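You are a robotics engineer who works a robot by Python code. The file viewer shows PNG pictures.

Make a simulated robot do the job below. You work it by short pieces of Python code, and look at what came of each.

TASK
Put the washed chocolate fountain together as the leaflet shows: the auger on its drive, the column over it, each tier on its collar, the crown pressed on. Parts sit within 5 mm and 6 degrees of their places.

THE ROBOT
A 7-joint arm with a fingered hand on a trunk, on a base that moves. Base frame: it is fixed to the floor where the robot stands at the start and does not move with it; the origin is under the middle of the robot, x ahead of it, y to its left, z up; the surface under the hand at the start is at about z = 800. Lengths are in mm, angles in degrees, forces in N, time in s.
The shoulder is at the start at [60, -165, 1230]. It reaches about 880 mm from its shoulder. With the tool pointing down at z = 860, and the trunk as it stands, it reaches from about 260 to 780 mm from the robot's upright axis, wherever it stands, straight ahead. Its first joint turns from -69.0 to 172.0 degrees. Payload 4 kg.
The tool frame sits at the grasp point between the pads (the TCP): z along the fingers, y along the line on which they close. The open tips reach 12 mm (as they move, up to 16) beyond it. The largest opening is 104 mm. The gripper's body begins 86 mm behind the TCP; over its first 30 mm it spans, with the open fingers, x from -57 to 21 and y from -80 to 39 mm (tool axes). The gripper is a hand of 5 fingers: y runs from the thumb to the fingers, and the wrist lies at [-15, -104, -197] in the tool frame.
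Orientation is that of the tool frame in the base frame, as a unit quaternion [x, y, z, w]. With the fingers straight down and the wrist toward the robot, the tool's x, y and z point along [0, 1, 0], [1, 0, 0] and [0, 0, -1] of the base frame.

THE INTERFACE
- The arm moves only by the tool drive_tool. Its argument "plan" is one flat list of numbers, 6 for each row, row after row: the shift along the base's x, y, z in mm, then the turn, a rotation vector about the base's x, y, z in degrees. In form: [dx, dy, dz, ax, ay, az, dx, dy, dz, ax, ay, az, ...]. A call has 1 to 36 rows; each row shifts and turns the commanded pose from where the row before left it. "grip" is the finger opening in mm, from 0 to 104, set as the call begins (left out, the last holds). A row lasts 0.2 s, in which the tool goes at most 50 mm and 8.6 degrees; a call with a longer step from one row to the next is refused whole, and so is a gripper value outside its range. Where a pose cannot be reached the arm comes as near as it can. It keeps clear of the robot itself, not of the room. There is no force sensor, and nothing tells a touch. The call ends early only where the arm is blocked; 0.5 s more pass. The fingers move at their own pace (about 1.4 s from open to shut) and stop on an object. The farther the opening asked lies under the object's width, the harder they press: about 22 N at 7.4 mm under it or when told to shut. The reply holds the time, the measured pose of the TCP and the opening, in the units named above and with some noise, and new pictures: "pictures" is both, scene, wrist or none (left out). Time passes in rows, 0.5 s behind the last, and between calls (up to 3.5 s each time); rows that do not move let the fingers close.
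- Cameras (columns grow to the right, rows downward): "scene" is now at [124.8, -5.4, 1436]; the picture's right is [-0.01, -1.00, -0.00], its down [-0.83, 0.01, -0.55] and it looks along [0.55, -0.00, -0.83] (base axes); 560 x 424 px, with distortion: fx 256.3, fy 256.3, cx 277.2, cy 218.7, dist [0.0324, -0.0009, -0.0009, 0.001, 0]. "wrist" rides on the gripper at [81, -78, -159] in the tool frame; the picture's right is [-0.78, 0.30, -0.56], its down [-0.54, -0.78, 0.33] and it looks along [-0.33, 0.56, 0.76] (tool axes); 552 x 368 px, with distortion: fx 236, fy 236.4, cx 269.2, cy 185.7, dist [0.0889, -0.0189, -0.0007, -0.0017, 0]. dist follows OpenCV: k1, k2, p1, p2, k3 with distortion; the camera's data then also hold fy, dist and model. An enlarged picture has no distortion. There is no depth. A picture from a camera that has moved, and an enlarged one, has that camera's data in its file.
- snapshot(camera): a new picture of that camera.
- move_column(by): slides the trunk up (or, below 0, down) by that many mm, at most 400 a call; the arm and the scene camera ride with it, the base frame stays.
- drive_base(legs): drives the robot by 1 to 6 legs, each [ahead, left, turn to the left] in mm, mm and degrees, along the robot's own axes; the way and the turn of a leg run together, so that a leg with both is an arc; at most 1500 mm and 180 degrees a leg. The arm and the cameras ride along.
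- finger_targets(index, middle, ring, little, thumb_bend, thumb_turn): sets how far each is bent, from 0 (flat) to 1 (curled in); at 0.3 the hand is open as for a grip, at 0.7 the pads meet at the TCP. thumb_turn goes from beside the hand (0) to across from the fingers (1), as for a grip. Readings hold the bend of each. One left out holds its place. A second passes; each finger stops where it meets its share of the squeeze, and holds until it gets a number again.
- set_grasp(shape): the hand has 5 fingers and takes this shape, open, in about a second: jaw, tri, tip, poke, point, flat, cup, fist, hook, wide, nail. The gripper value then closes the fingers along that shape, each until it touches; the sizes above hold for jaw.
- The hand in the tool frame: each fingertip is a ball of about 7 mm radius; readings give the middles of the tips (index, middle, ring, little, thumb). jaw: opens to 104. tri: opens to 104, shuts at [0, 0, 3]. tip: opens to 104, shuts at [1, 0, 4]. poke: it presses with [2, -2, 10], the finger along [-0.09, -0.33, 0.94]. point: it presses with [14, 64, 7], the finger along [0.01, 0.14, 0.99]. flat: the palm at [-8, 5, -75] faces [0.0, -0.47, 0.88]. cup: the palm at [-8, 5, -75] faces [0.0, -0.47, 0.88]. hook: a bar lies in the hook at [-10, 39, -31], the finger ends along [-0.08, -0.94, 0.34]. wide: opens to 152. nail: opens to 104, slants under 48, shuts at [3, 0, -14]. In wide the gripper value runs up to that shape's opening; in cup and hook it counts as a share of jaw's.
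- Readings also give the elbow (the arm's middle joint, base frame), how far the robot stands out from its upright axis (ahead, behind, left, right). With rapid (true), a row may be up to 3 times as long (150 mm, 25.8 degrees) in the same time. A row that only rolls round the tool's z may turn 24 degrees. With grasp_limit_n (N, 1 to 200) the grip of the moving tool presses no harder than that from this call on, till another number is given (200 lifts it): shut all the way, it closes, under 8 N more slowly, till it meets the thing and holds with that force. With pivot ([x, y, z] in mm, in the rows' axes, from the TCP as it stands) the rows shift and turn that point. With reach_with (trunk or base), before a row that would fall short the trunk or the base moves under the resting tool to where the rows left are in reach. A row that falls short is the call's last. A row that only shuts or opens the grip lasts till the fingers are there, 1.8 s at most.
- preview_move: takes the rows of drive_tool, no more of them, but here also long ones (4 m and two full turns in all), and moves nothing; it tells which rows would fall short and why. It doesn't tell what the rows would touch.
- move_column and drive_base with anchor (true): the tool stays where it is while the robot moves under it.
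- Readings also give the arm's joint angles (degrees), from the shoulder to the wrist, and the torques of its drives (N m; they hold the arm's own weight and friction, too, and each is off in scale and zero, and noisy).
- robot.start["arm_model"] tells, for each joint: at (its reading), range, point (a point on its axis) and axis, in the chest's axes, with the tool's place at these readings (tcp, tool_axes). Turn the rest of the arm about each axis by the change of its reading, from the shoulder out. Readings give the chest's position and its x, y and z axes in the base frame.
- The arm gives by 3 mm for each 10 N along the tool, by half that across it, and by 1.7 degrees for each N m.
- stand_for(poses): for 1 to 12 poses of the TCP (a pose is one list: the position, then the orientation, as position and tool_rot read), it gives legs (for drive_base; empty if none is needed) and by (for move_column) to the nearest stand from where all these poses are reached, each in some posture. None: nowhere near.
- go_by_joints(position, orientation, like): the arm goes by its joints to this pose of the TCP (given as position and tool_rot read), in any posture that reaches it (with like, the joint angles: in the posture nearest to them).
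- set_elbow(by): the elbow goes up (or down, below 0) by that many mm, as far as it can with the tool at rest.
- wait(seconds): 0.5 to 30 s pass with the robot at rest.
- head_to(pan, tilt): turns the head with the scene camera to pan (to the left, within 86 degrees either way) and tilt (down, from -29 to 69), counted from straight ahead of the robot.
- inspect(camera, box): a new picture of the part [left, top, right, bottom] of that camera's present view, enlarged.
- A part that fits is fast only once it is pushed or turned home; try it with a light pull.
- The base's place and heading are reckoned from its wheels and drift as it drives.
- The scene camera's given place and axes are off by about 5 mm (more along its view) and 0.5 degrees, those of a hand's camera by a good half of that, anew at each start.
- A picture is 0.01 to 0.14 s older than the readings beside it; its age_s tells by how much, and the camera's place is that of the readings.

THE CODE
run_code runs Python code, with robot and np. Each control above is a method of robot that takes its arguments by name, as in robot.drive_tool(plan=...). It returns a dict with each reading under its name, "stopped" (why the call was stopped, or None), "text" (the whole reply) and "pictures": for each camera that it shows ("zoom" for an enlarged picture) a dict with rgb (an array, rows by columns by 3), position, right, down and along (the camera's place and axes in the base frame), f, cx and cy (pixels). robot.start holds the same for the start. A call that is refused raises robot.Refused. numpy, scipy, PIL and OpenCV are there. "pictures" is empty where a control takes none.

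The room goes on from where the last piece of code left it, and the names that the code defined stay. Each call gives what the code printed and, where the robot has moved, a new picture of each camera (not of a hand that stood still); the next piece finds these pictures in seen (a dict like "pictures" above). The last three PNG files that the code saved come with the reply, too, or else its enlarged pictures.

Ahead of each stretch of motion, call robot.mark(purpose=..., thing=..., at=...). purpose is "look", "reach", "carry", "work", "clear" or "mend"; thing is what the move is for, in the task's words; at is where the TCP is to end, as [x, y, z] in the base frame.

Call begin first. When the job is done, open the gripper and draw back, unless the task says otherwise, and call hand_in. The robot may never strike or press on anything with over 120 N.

Request:
begin()

```text
The code runs in /workdir/runs/start0.
time: 0.0
position: [451.4, -264.4, 1088.9]
tool_rot: [0.707, 0.707, 0.0, -0.001]
grip_width: 103.3
shape: jaw
bend: [0.3, 0.3, 0.3, 0.3, 0.3, 0.97]
fingertips: [[5.9, 58.2, 3.2], [-11.3, 58.8, 4.5], [-27.9, 58.5, 0.3], [-42.9, 57.0, -18.0], [-0.4, -59.4, 2.0]]
joint angles: [-8.2, 120.2, 6.1, 131.0, 77.2, -44.3, 60.5]
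joint torques: [8.97, 10.3, 5.82, -2.91, -0.42, 0.43, 0.02]
elbow: [103.2, -458.7, 1398.0]
trunk travel left (down, up): [-725.0, 185.0]
robot x, y, heading: [-0.4, -2.2, -0.0]
stands out: [526.0, 240.0, 240.0, 544.0]
chest position: [1.2, -4.6, 1230.1]
chest axes: [[1.0, 0.0, -0.0014], [0.0, 1.0, 0.0033], [0.0014, -0.0033, 1.0]]
head pan, tilt: [-0.5, 56.3]
at 0 s; pictures: scene, wrist
```

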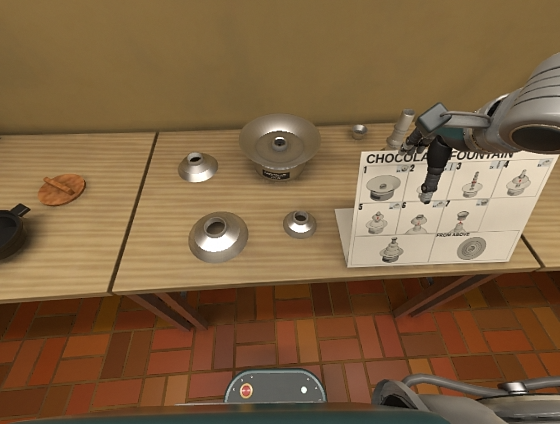

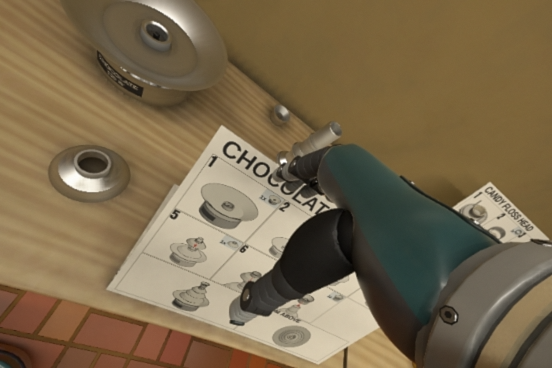

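```python
from PIL import Image
import cv2, json
def save(p,name,scale=1):
    im=Image.fromarray(p['rgb'])
    if scale!=1: im=im.resize((int(im.width*scale),int(im.height*scale)),Image.LANCZOS)
    im.save(name)
print(robot.start.keys())
print(robot.start['arm_model'])
for k,p in robot.start['pictures'].items():
    print(k,{a:b for a,b in p.items() if a!='rgb'})
r=robot.inspect(camera='scene',box=[335,140,560,280]); z1=r['pictures']['zoom']; save(z1,'a.png')
print({a:b for a,b in z1.items() if a!='rgb'}, z1['rgb'].shape)
r=robot.inspect(camera='scene',box=[165,100,335,270]); z2=r['pictures']['zoom']; save(z2,'b.png')
r=robot.inspect(camera='scene',box=[335,90,455,180]); z3=r['pictures']['zoom']; save(z3,'c.png')
```

```text
dict_keys(['stopped', 'text', 'time', 'position', 'tool_rot', 'grip_width', 'shape', 'bend', 'fingertips', 'joint angles', 'joint torques', 'elbow', 'trunk travel left (down, up)', 'robot x, y, heading', 'stands out', 'chest position', 'chest axes', 'head pan, tilt', 'pictures', 'arm_model'])
{'at': [-8.21, 120.19, 6.07, 131.04, 77.17, -44.32, 60.54], 'range': [[-66.0, 170.0], [-23.0, 147.0], [-147.0, 147.0], [2.0, 144.0], [-164.0, 164.0], [-115.0, 115.0], [-172.0, 172.0]], 'point': [[58.3, -90.9, 0.3], [58.3, -160.9, 0.5], [65.5, -248.9, 51.6], [102.4, -453.2, 169.8], [188.8, -403.4, 139.1], [342.4, -271.4, 59.3], [375.5, -271.6, 15.5]], 'axis': [[0.0, -1.0, 0.0033], [-0.99, 0.0005, 0.1414], [0.0711, -0.8627, 0.5007], [0.0168, 0.5029, 0.8642], [0.7056, 0.6064, -0.3666], [0.6945, -0.4888, 0.528], [0.6034, -0.0042, -0.7975]], 'slides': [False, False, False, False, False, False, False], 'tcp': [447.2, -257.5, -137.8], 'tool_axes': [[-0.0002, 1.0, -0.0055], [1.0, 0.0002, 0.0019], [0.0019, -0.0055, -1.0]]}
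scene {'position': array([ 124.8,   -5.4, 1436. ]), 'right': array([-0.0095, -0.9999, -0.0033]), 'down': array([-0.8325,  0.0098, -0.554 ]), 'along': array([ 0.554 , -0.0025, -0.8325]), 'f': 256.3, 'cx': 277.2, 'cy': 218.7, 'fy': 256.3, 'dist': array([ 0.0324, -0.0009, -0.0009,  0.001 ,  0.    ]), 'model': 'radial', 'age_s': 0.033}
wrist {'position': array([ 371.1, -183.9, 1248.6]), 'right': array([ 0.2966, -0.7773,  0.5548]), 'down': array([-0.7767, -0.5344, -0.3335]), 'along': array([ 0.5558, -0.332 , -0.7622]), 'f': 236.0, 'cx': 269.2, 'cy': 185.7, 'fy': 236.4, 'dist': array([ 0.0889, -0.0189, -0.0007, -0.0017,  0.    ]), 'model': 'radial', 'age_s': 0.031}
{'position': array([ 124.8,   -5.4, 1436. ]), 'right': array([-0.0095, -0.9999, -0.0033]), 'down': array([-0.8325,  0.0098, -0.554 ]), 'along': array([ 0.554 , -0.0025, -0.8325]), 'f': 668.3, 'cx': -149.9, 'cy': 232.2, 'age_s': 0.033} (420, 560, 3)
at 0 s; pictures: a.png, b.png, c.png
```

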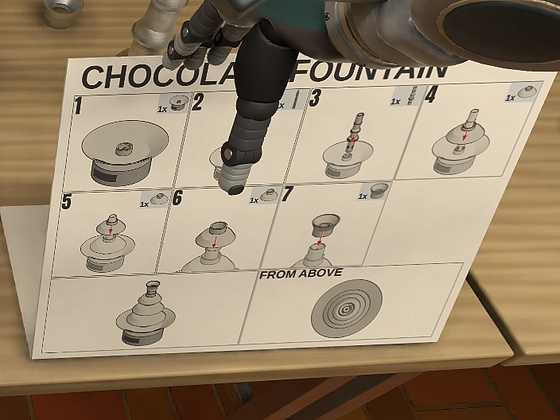

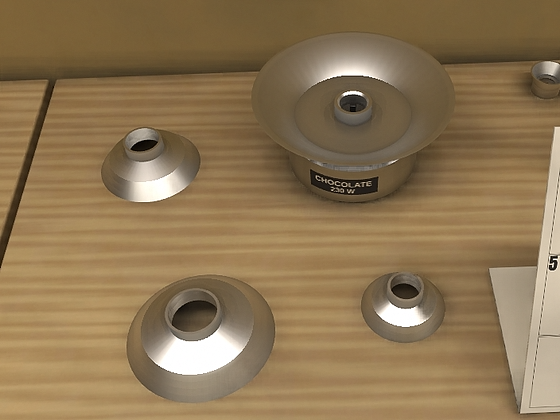

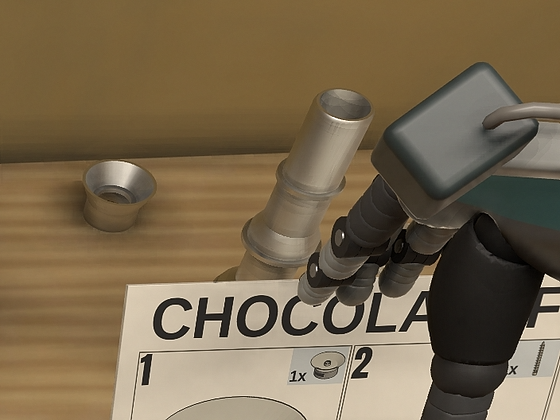

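```python
def zoom(cam,box,name=None,scale=1):
    r=robot.inspect(camera=cam,box=box); z=r['pictures']['zoom']
    if name: save(z,name,scale)
    return z
zoom('scene',[355,160,450,235],'a.png',1.6)
zoom('scene',[440,155,545,235],'b.png',1.6)
zoom('wrist',[240,80,380,200],'c.png',1.6)
```

```text
at 0 s; pictures: a.png, b.png, c.png
```

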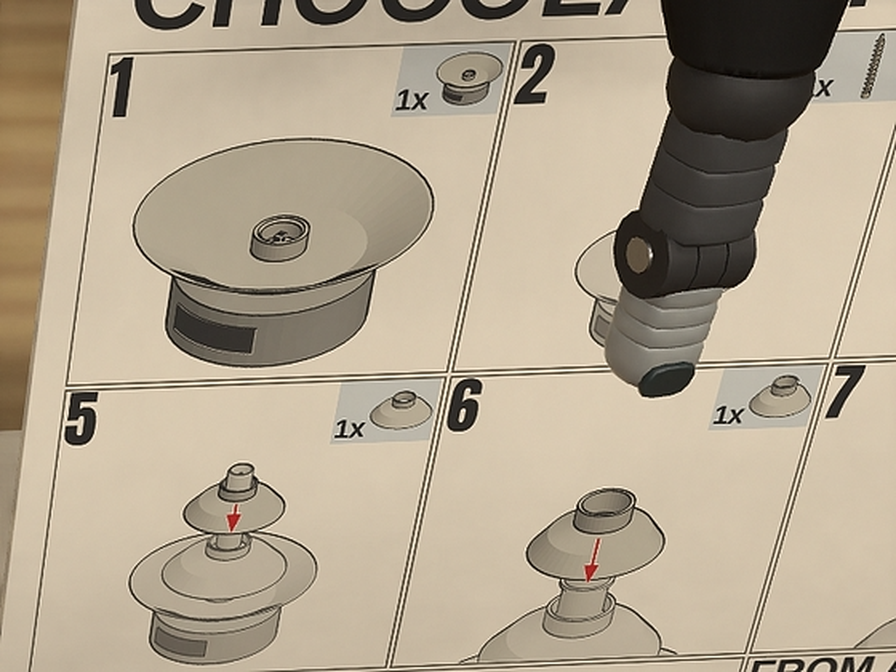

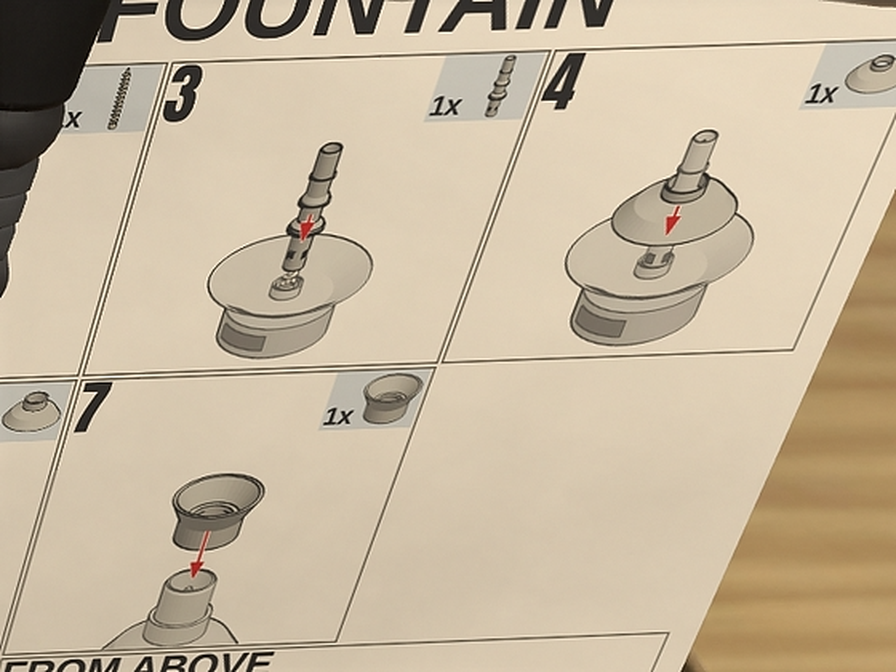

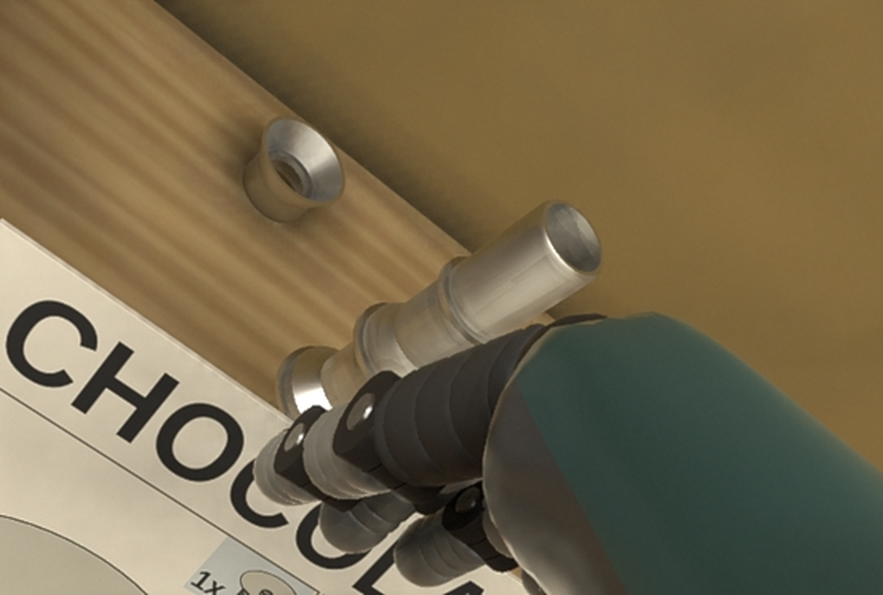

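```python
zoom('scene',[355,215,430,270],'a.png',1.6)
zoom('wrist',[150,150,330,330],'b.png',1.6)
zoom('wrist',[60,0,230,120],'c.png',1.6)
```

```text
at 0 s; pictures: a.png, b.png, c.png
```

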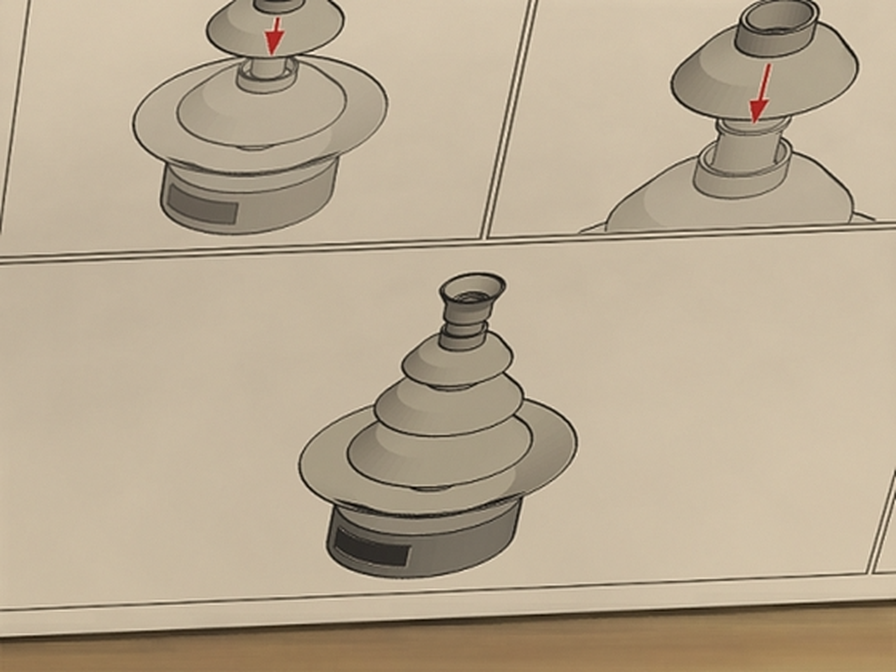

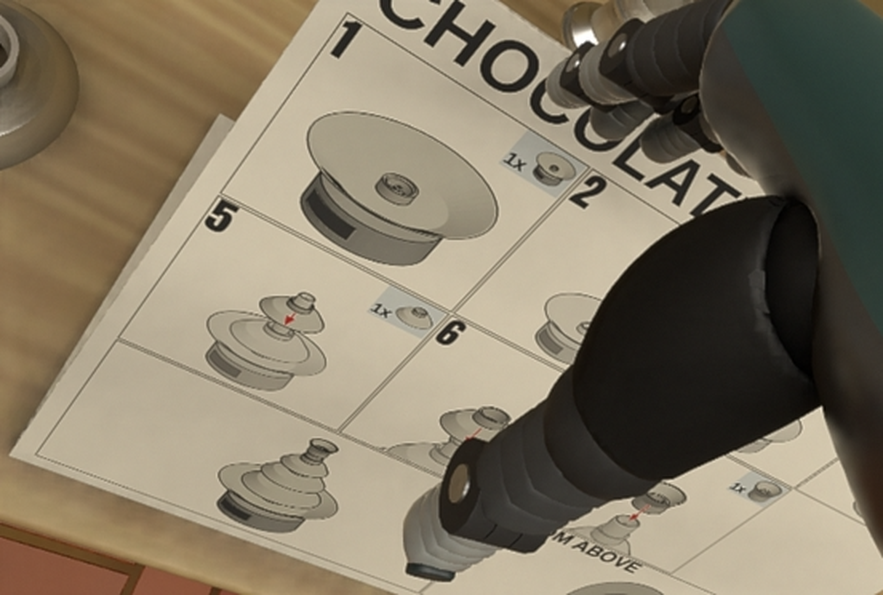

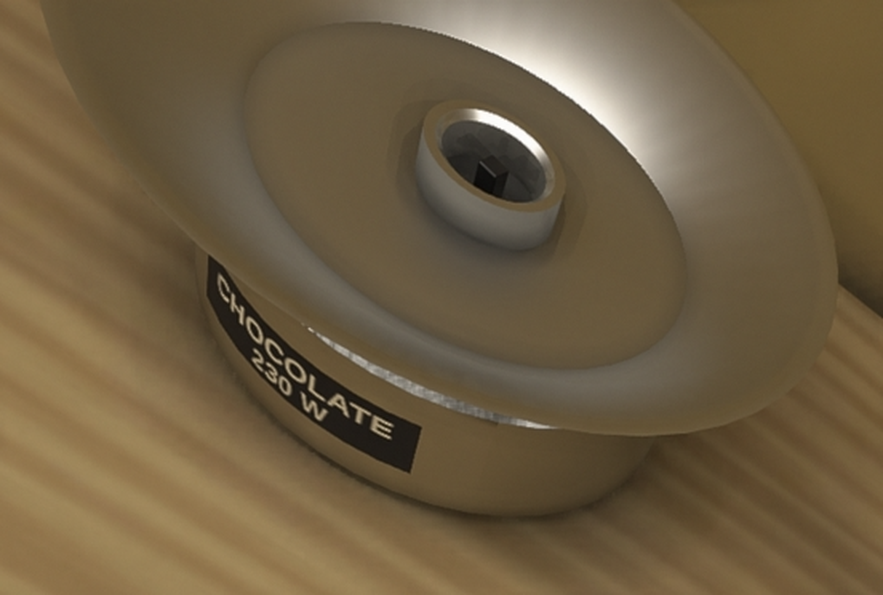

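```python
from scipy.spatial.transform import Rotation as Rot
from scipy.optimize import least_squares
def ray(p,u,v):
    f=p['f']; fy=p.get('fy',f)
    if 'dist' in p and p['dist'] is not None:
        K=np.array([[f,0,p['cx']],[0,fy,p['cy']],[0,0,1.]])
        x,y=cv2.undistortPoints(np.array([[[u,v]]],float),K,np.array(p['dist'],float))[0,0]
    else:
        x=(u-p['cx'])/f; y=(v-p['cy'])/fy
    d=x*np.array(p['right'])+y*np.array(p['down'])+np.array(p['along'])
    return np.array(p['position'],float), d/np.linalg.norm(d)
def onz(p,u,v,z):
    o,d=ray(p,u,v); return o+d*(z-o[2])/d[2]
def tri(*obs):
    A=np.zeros((3,3));b=np.zeros(3);rs=[]
    for p,u,v in obs:
        o,d=ray(p,u,v); M=np.eye(3)-np.outer(d,d); A+=M;b+=M@o; rs.append((o,M))
    X=np.linalg.solve(A,b)
    return X,[round(float(np.linalg.norm(M@(X-o))),1) for o,M in rs]
def proj(p,X):
    X=np.atleast_2d(np.array(X,float))-np.array(p['position'])
    c=np.stack([X@np.array(p['right']),X@np.array(p['down']),X@np.array(p['along'])],1)
    x=c[:,0]/c[:,2];y=c[:,1]/c[:,2]
    if 'dist' in p and p['dist'] is not None:
        k1,k2,p1,p2,k3=p['dist']; r2=x*x+y*y; s=1+k1*r2+k2*r2**2+k3*r2**3
        x,y=x*s+2*p1*x*y+p2*(r2+2*x*x), y*s+p1*(r2+2*y*y)+2*p2*x*y
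    return np.stack([p['cx']+p['f']*x,p['cy']+p.get('fy',p['f'])*y],1)
S0=robot.start['pictures']['scene'];W0=robot.start['pictures']['wrist']
np.set_printoptions(precision=1,suppress=True)
print('base ring',tri((S0,280,142.5),(W0,156,30)))
print('small tier',tri((S0,299.5,216),(W0,92,161)))
print('crown',tri((S0,359.5,128.5),(W0,284,112)))
print('column top',tri((S0,408,112.5),(W0,335,128)))
print('leaf TL',tri((S0,361,151),(W0,221,125)))
print('leaf BL',tri((S0,348,267),(W0,107,289)))
print('leaf BR',tri((S0,510,261),(W0,320,366)))
for n,uv in dict(tableFL=(112,292),tableBL=(158,132),tableFR=(540,268),big=(218,237),mid=(198,168),small=(299,224),leaffoot=(335,210)).items(): print(n,onz(S0,*uv,800))
print(onz(S0,558,153,1000))
save(S0,'a.png',2);save(W0,'b.png',2)
```

```text
base ring (array([789.8, -19. , 878.7]), [1.5, 1.5])
small tier (array([533.8, -74.8, 825.5]), [6.0, 6.0])
crown (array([1057.4, -365.1,  724.2]), [1.6, 1.6])
column top (array([ 907.5, -454.4,  902.7]), [2.4, 2.4])
leaf TL (array([ 553.8, -192.3, 1046.7]), [4.4, 4.4])
leaf BL (array([ 387.3, -195.4,  805.8]), [5.6, 5.6])
leaf BR (array([ 393.3, -585.8,  836.3]), [5.0, 5.0])
tableFL [334.1 404.8 800. ]
tableBL [949.3 442.8 800. ]
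tableFR [ 388.1 -676.7  800. ]
big [487.4 161.7 800. ]
mid [759.4 261.7 800. ]
small [528.6 -71.2 800. ]
leaffoot [ 577.7 -183.3  800. ]
[ 591.1 -664.5 1000. ]
at 0 s; pictures: a.png, b.png
```

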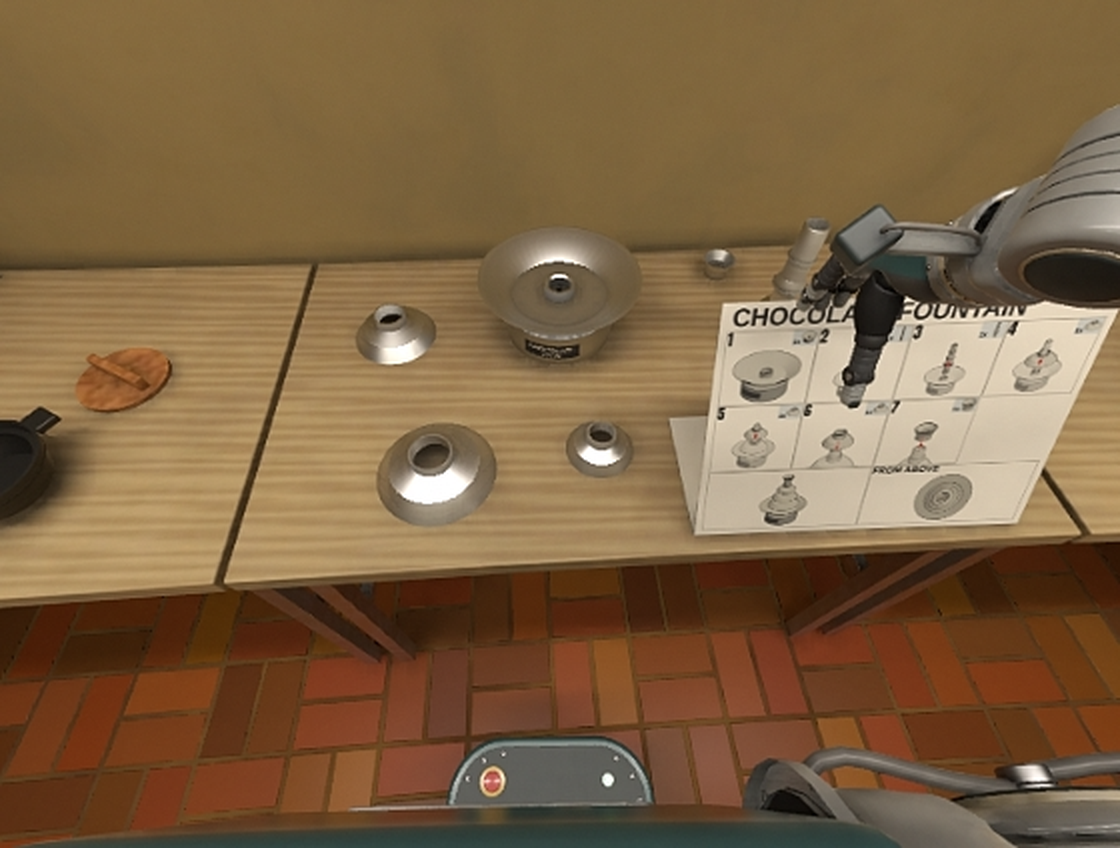

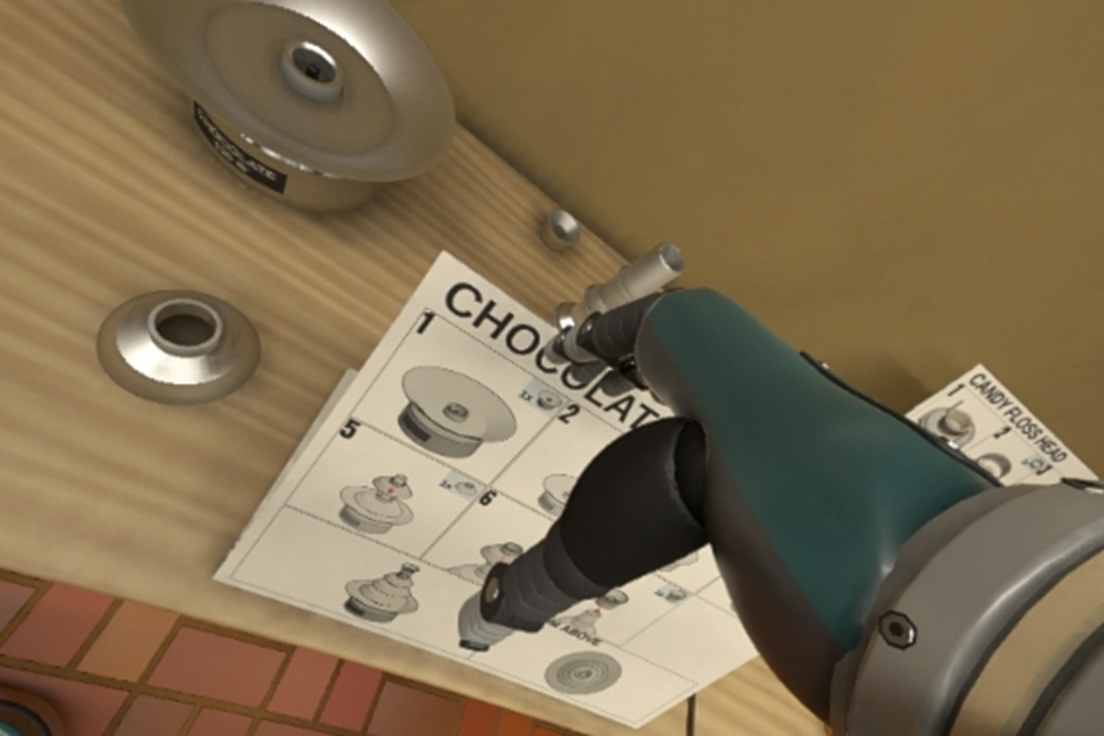

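```python
Z0={}
for n,b in dict(base=[235,108,328,185],ring=[257,125,303,160],mid=[170,145,226,187],big=[180,207,256,264],small=[276,205,324,241],crown=[338,115,384,150],col=[365,100,440,156]).items():
    Z0[n]=zoom('scene',b)
ZW0={}
for n,b in dict(ring=[130,10,190,50],small=[40,135,145,205],crown=[255,95,310,132],col=[265,110,355,170]).items():
    ZW0[n]=zoom('wrist',b)
def show(r,keys=('time','position','tool_rot','grip_width','bend','joint angles','elbow','stopped','trunk travel left (down, up)','robot x, y, heading','stands out')):
    global last
    last=r
    for k in keys: print(k,':',r.get(k))
robot.mark(purpose='look',thing='auger',at=[451,-264,1260])
r=robot.move_column(by=170); show(r)
```

```text
time : 2.6
position : [451.1, -266.1, 1258.6]
tool_rot : [0.707, 0.707, 0.0, -0.003]
grip_width : 103.3
bend : [0.3, 0.3, 0.3, 0.3, 0.3, 0.97]
joint angles : [-8.2, 120.2, 6.0, 131.0, 77.3, -44.3, 60.5]
elbow : [105.3, -462.0, 1564.7]
stopped : None
trunk travel left (down, up) : [-895.0, 15.0]
robot x, y, heading : [-0.4, -2.2, -0.0]
stands out : [526.0, 240.0, 240.0, 544.0]
at 3 s; pictures: scene, wrist, 019_zoom.png, 020_zoom.png, 021_zoom.png
```

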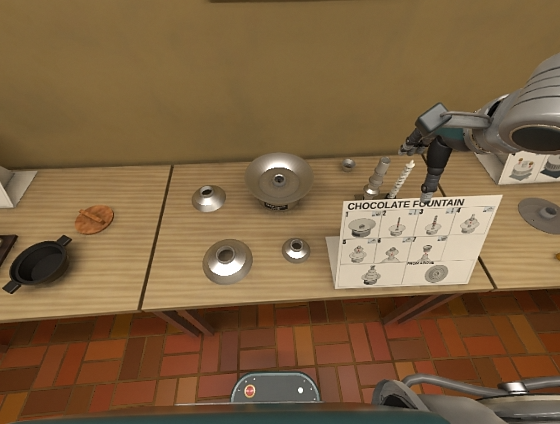

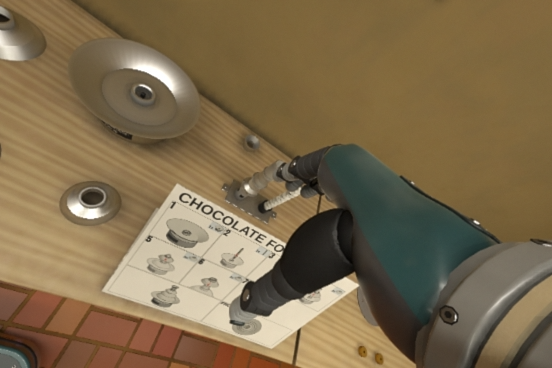

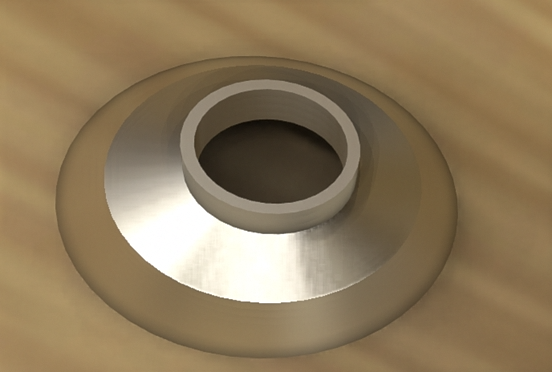

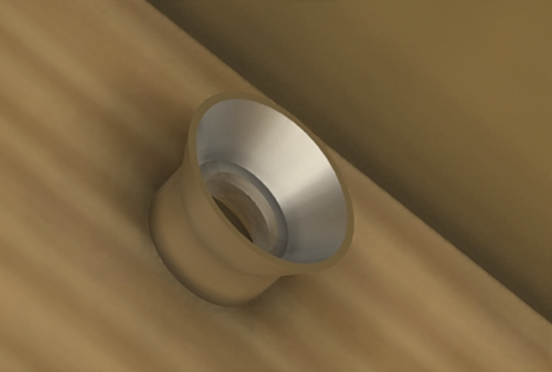

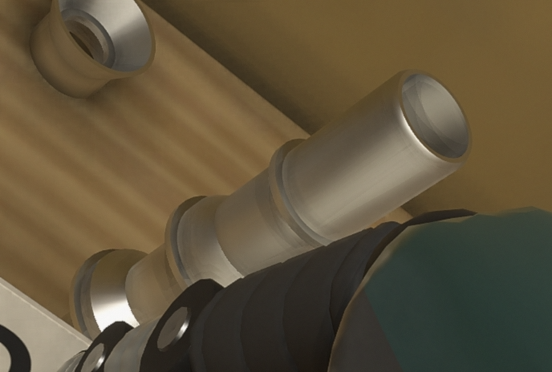

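```python
S1=seen['scene'];W1=seen['wrist']
Z1={};ZW1={}
for n,b in dict(base=[238,146,322,214],ring=[258,164,302,197],mid=[185,178,233,214],big=[196,234,260,287],small=[274,232,318,266],crown=[328,148,370,180],col=[350,148,424,204],p2=[372,205,420,241]).items():
    Z1[n]=zoom('scene',b)
for n,b in dict(ring=[115,75,172,113],small=[50,176,130,229],crown=[226,125,280,161],col=[215,150,320,225]).items():
    ZW1[n]=zoom('wrist',b)
save(Z1['col'],'a.png',2);save(ZW1['col'],'b.png',2);save(Z1['p2'],'c.png',1.5)
```

```text
at 3 s; pictures: a.png, b.png, c.png
```

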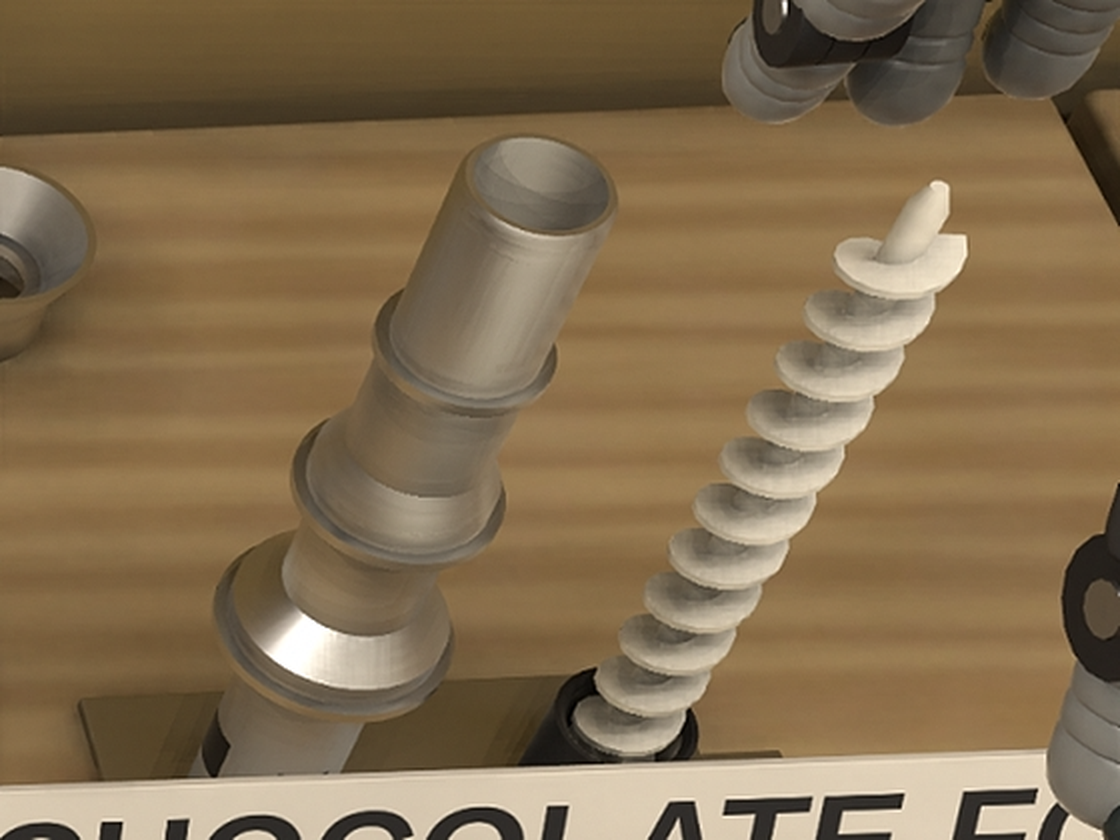

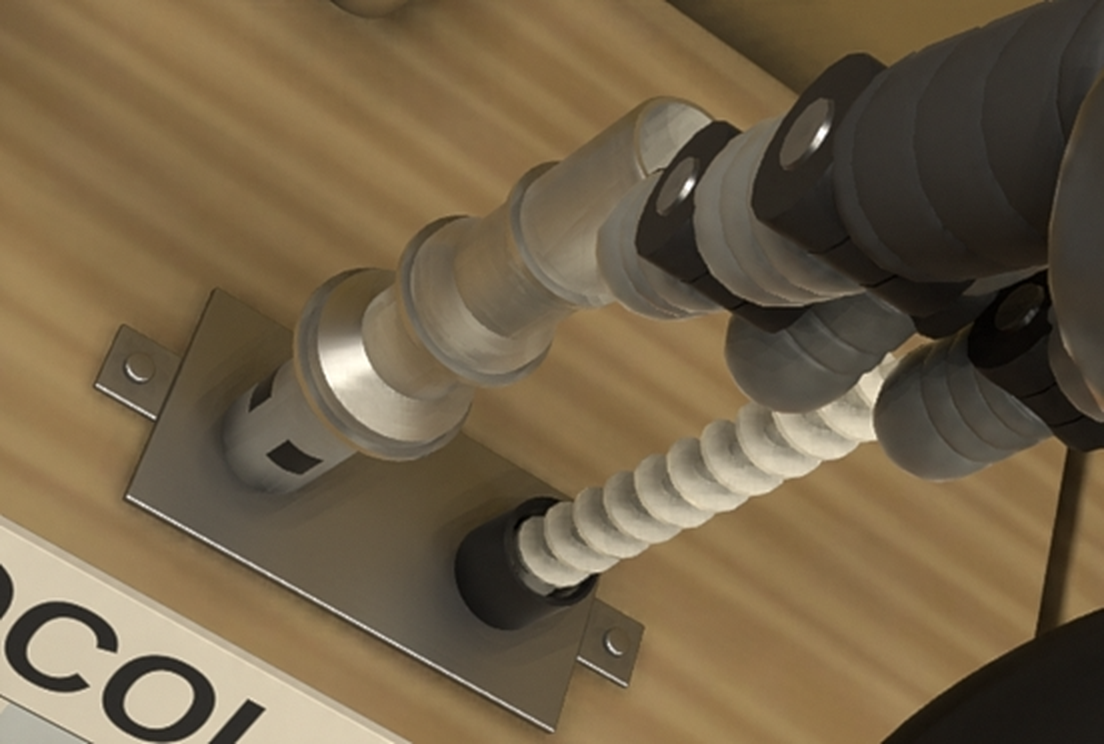

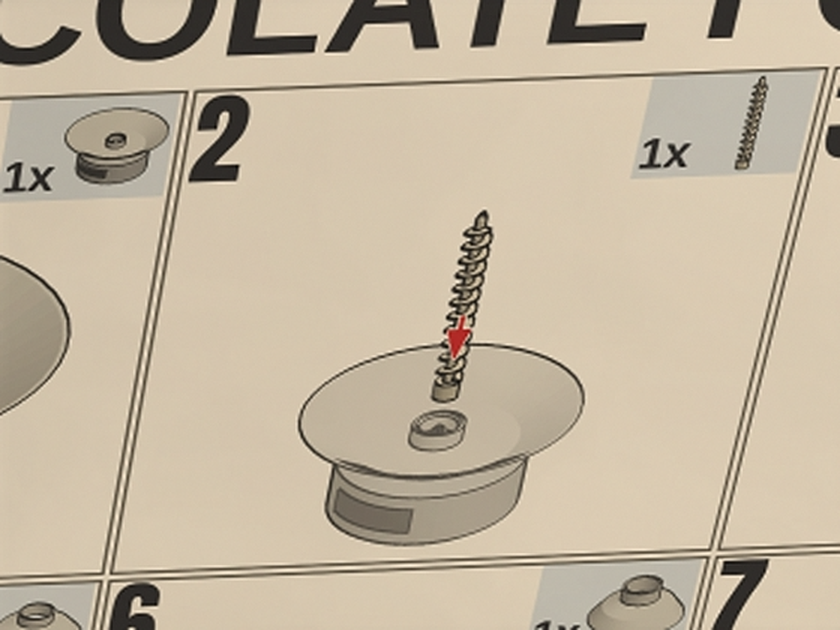

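```python
def tile(ps,name,cols=2,scale=1):
    ims=[Image.fromarray(p['rgb']) if isinstance(p,dict) else Image.fromarray(p) for p in ps]
    w=max(i.width for i in ims);h=max(i.height for i in ims)
    rows=(len(ims)+cols-1)//cols
    o=Image.new('RGB',(w*cols,h*rows))
    for k,i in enumerate(ims): o.paste(i,((k%cols)*w,(k//cols)*h))
    if scale!=1:o=o.resize((int(o.width*scale),int(o.height*scale)),Image.LANCZOS)
    o.save(name)
def gam(p,g=0.55): return (255*(p['rgb']/255.)**g).astype(np.uint8)
tile([gam(Z0['ring']),gam(Z1['ring']),gam(ZW0['ring']),gam(ZW1['ring'])],'a.png')
tile([Z0['base'],Z1['base'],Z0['big'],Z1['big']],'b.png')
tile([Z0['mid'],Z1['mid'],Z0['small'],Z1['small']],'c.png')
for d in (Z0,Z1,ZW0,ZW1): print({k:(v['rgb'].shape[:2],v['f']) for k,v in d.items()})
print(S1['position'],S1['along'],S1['right'],W1['position'])
```

```text
{'base': ((420, 560), 1410.7), 'ring': ((420, 560), 3102.4), 'mid': ((420, 560), 2567.2), 'big': ((420, 560), 1889.8), 'small': ((420, 560), 2990.4), 'crown': ((420, 560), 3095.1), 'col': ((420, 560), 1933.9)}
{'base': ((420, 560), 1588.4), 'ring': ((420, 560), 3264.9), 'mid': ((420, 560), 2990.4), 'big': ((420, 560), 2034.9), 'small': ((420, 560), 3169.2), 'crown': ((420, 560), 3370.7), 'col': ((420, 560), 1931.0), 'p2': ((420, 560), 3010.7)}
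{'ring': ((372, 552), 2282.5), 'small': ((372, 552), 1291.2), 'crown': ((372, 552), 2382.3), 'col': ((372, 552), 1461.6)}
{'ring': ((372, 552), 2350.3), 'small': ((372, 552), 1710.6), 'crown': ((372, 552), 2420.0), 'col': ((372, 552), 1176.4)}
[ 125.1   -6.1 1605.3] [ 0.6 -0.  -0.8] [-0. -1. -0.] [ 371.7 -183.8 1417.1]
at 3 s; pictures: a.png, b.png, c.png
```

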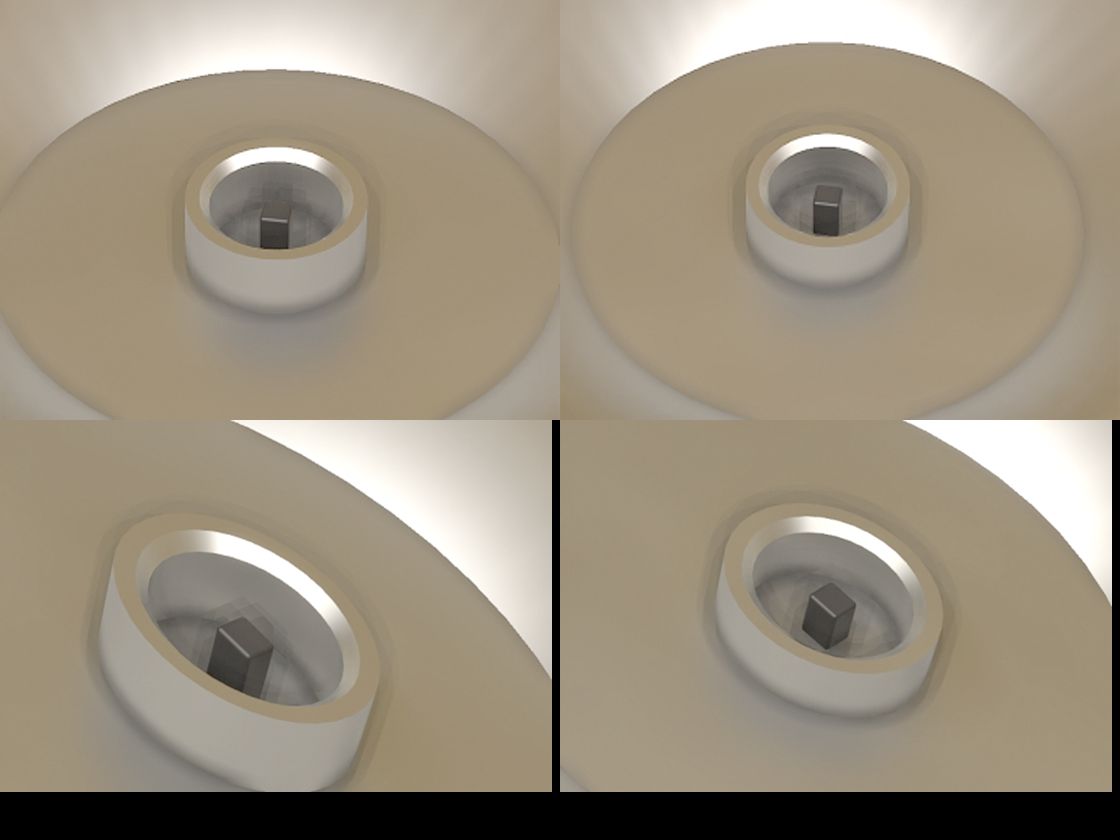

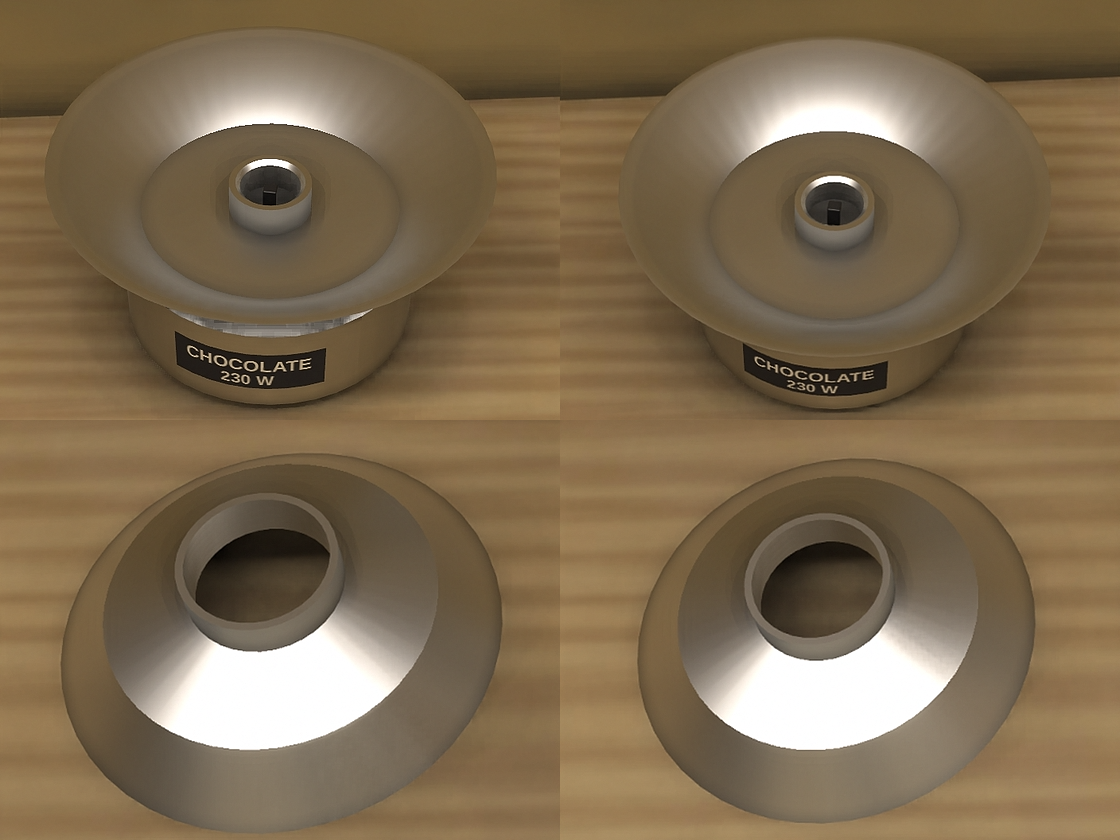

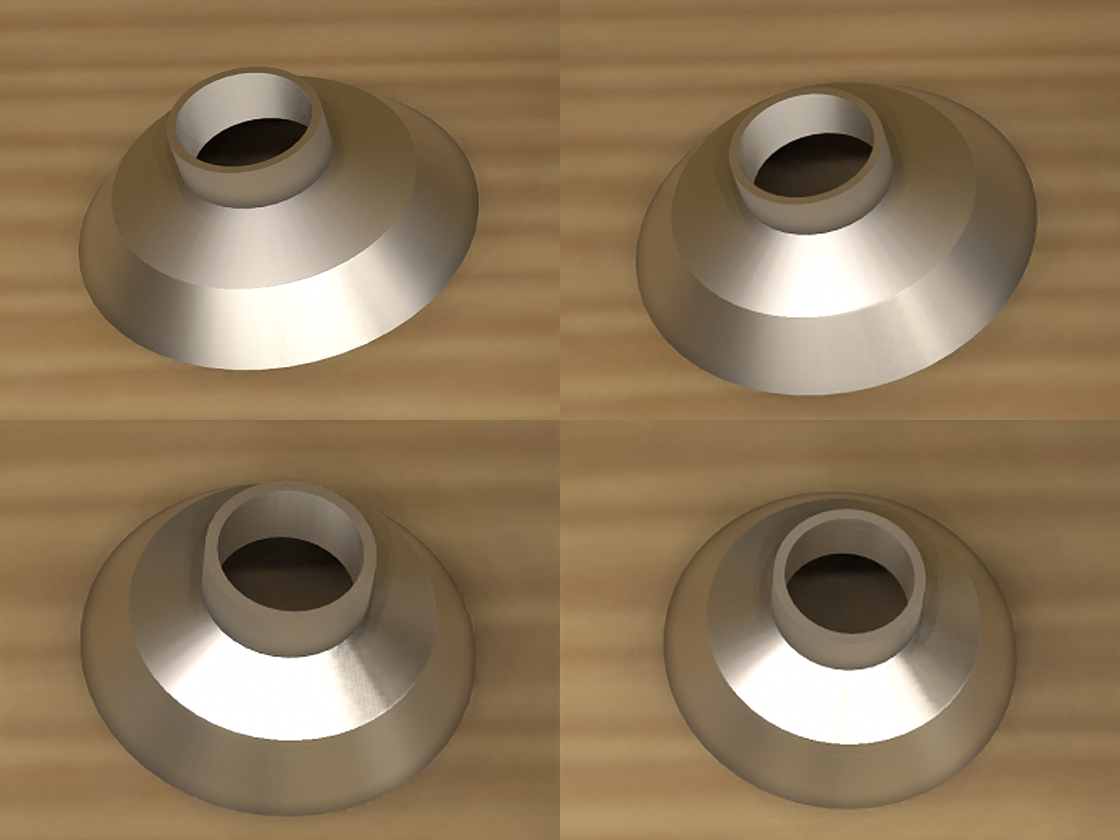

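```python
def T(*o):
    X,e=tri(*o); return X,e
print('ring S',T((Z0['ring'],276.5,199.5),(Z1['ring'],268,187)))
print('ring W',T((ZW0['ring'],246,198),(ZW1['ring'],273,168)))
print('ring all',T((Z0['ring'],276.5,199.5),(Z1['ring'],268,187),(ZW0['ring'],246,198),(ZW1['ring'],273,168)))
print('peg S',T((Z0['ring'],276,210),(Z1['ring'],268,194)))
print('peg W',T((ZW0['ring'],245,217),(ZW1['ring'],272,181)))
print('big S',T((Z0['big'],260,141),(Z1['big'],259,158)))
print('mid S',T((Z0['mid'],246,120),(Z1['mid'],248,145)))
print('small S',T((Z0['small'],290,130),(Z1['small'],289,151)))
tile([Z0['col'],Z1['col'],Z0['crown'],Z1['crown']],'a.png')
tile([ZW0['small'],ZW1['small'],ZW0['crown'],ZW1['crown']],'b.png')
np.set_printoptions(precision=4,suppress=True)
for d in (Z1,ZW1):
    for k,v in d.items(): print(k,v['position'],v['along'],v['right'])
np.set_printoptions(precision=1,suppress=True)
```

```text
ring S (array([773.3, -17.2, 897.7]), [0.4, 0.4])
ring W (array([761.6, -31.8, 900.6]), [0.1, 0.1])
ring all (array([787.5, -20.1, 878.5]), [6.1, 4.0, 1.8, 8.3])
peg S (array([775. , -17.1, 892.8]), [0.4, 0.4])
peg W (array([760.3, -32.9, 897.8]), [0.0, 0.0])
big S (array([493.6, 160.8, 848. ]), [0.7, 0.7])
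mid S (array([764.9, 262.5, 844.6]), [0.4, 0.4])
small S (array([533. , -73.8, 834.8]), [0.4, 0.4])
base [ 125.1   -6.1 1605.3] [ 0.5539 -0.0024 -0.8326] [-0.0095 -0.9999 -0.0034]
ring [ 125.1   -6.1 1605.3] [ 0.5539 -0.0024 -0.8326] [-0.0095 -0.9999 -0.0034]
mid [ 125.1   -6.1 1605.3] [ 0.5539 -0.0024 -0.8326] [-0.0095 -0.9999 -0.0034]
big [ 125.1   -6.1 1605.3] [ 0.5539 -0.0024 -0.8326] [-0.0095 -0.9999 -0.0034]
small [ 125.1   -6.1 1605.3] [ 0.5539 -0.0024 -0.8326] [-0.0095 -0.9999 -0.0034]
crown [ 125.1   -6.1 1605.3] [ 0.5539 -0.0024 -0.8326] [-0.0095 -0.9999 -0.0034]
col [ 125.1   -6.1 1605.3] [ 0.5539 -0.0024 -0.8326] [-0.0095 -0.9999 -0.0034]
p2 [ 125.1   -6.1 1605.3] [ 0.5539 -0.0024 -0.8326] [-0.0095 -0.9999 -0.0034]
ring [ 371.7 -183.8 1417.1] [ 0.5528 -0.3323 -0.7642] [ 0.2986 -0.7771  0.5539]
small [ 371.7 -183.8 1417.1] [ 0.5528 -0.3323 -0.7642] [ 0.2986 -0.7771  0.5539]
crown [ 371.7 -183.8 1417.1] [ 0.5528 -0.3323 -0.7642] [ 0.2986 -0.7771  0.5539]
col [ 371.7 -183.8 1417.1] [ 0.5528 -0.3323 -0.7642] [ 0.2986 -0.7771  0.5539]
at 3 s; pictures: a.png, b.png
```

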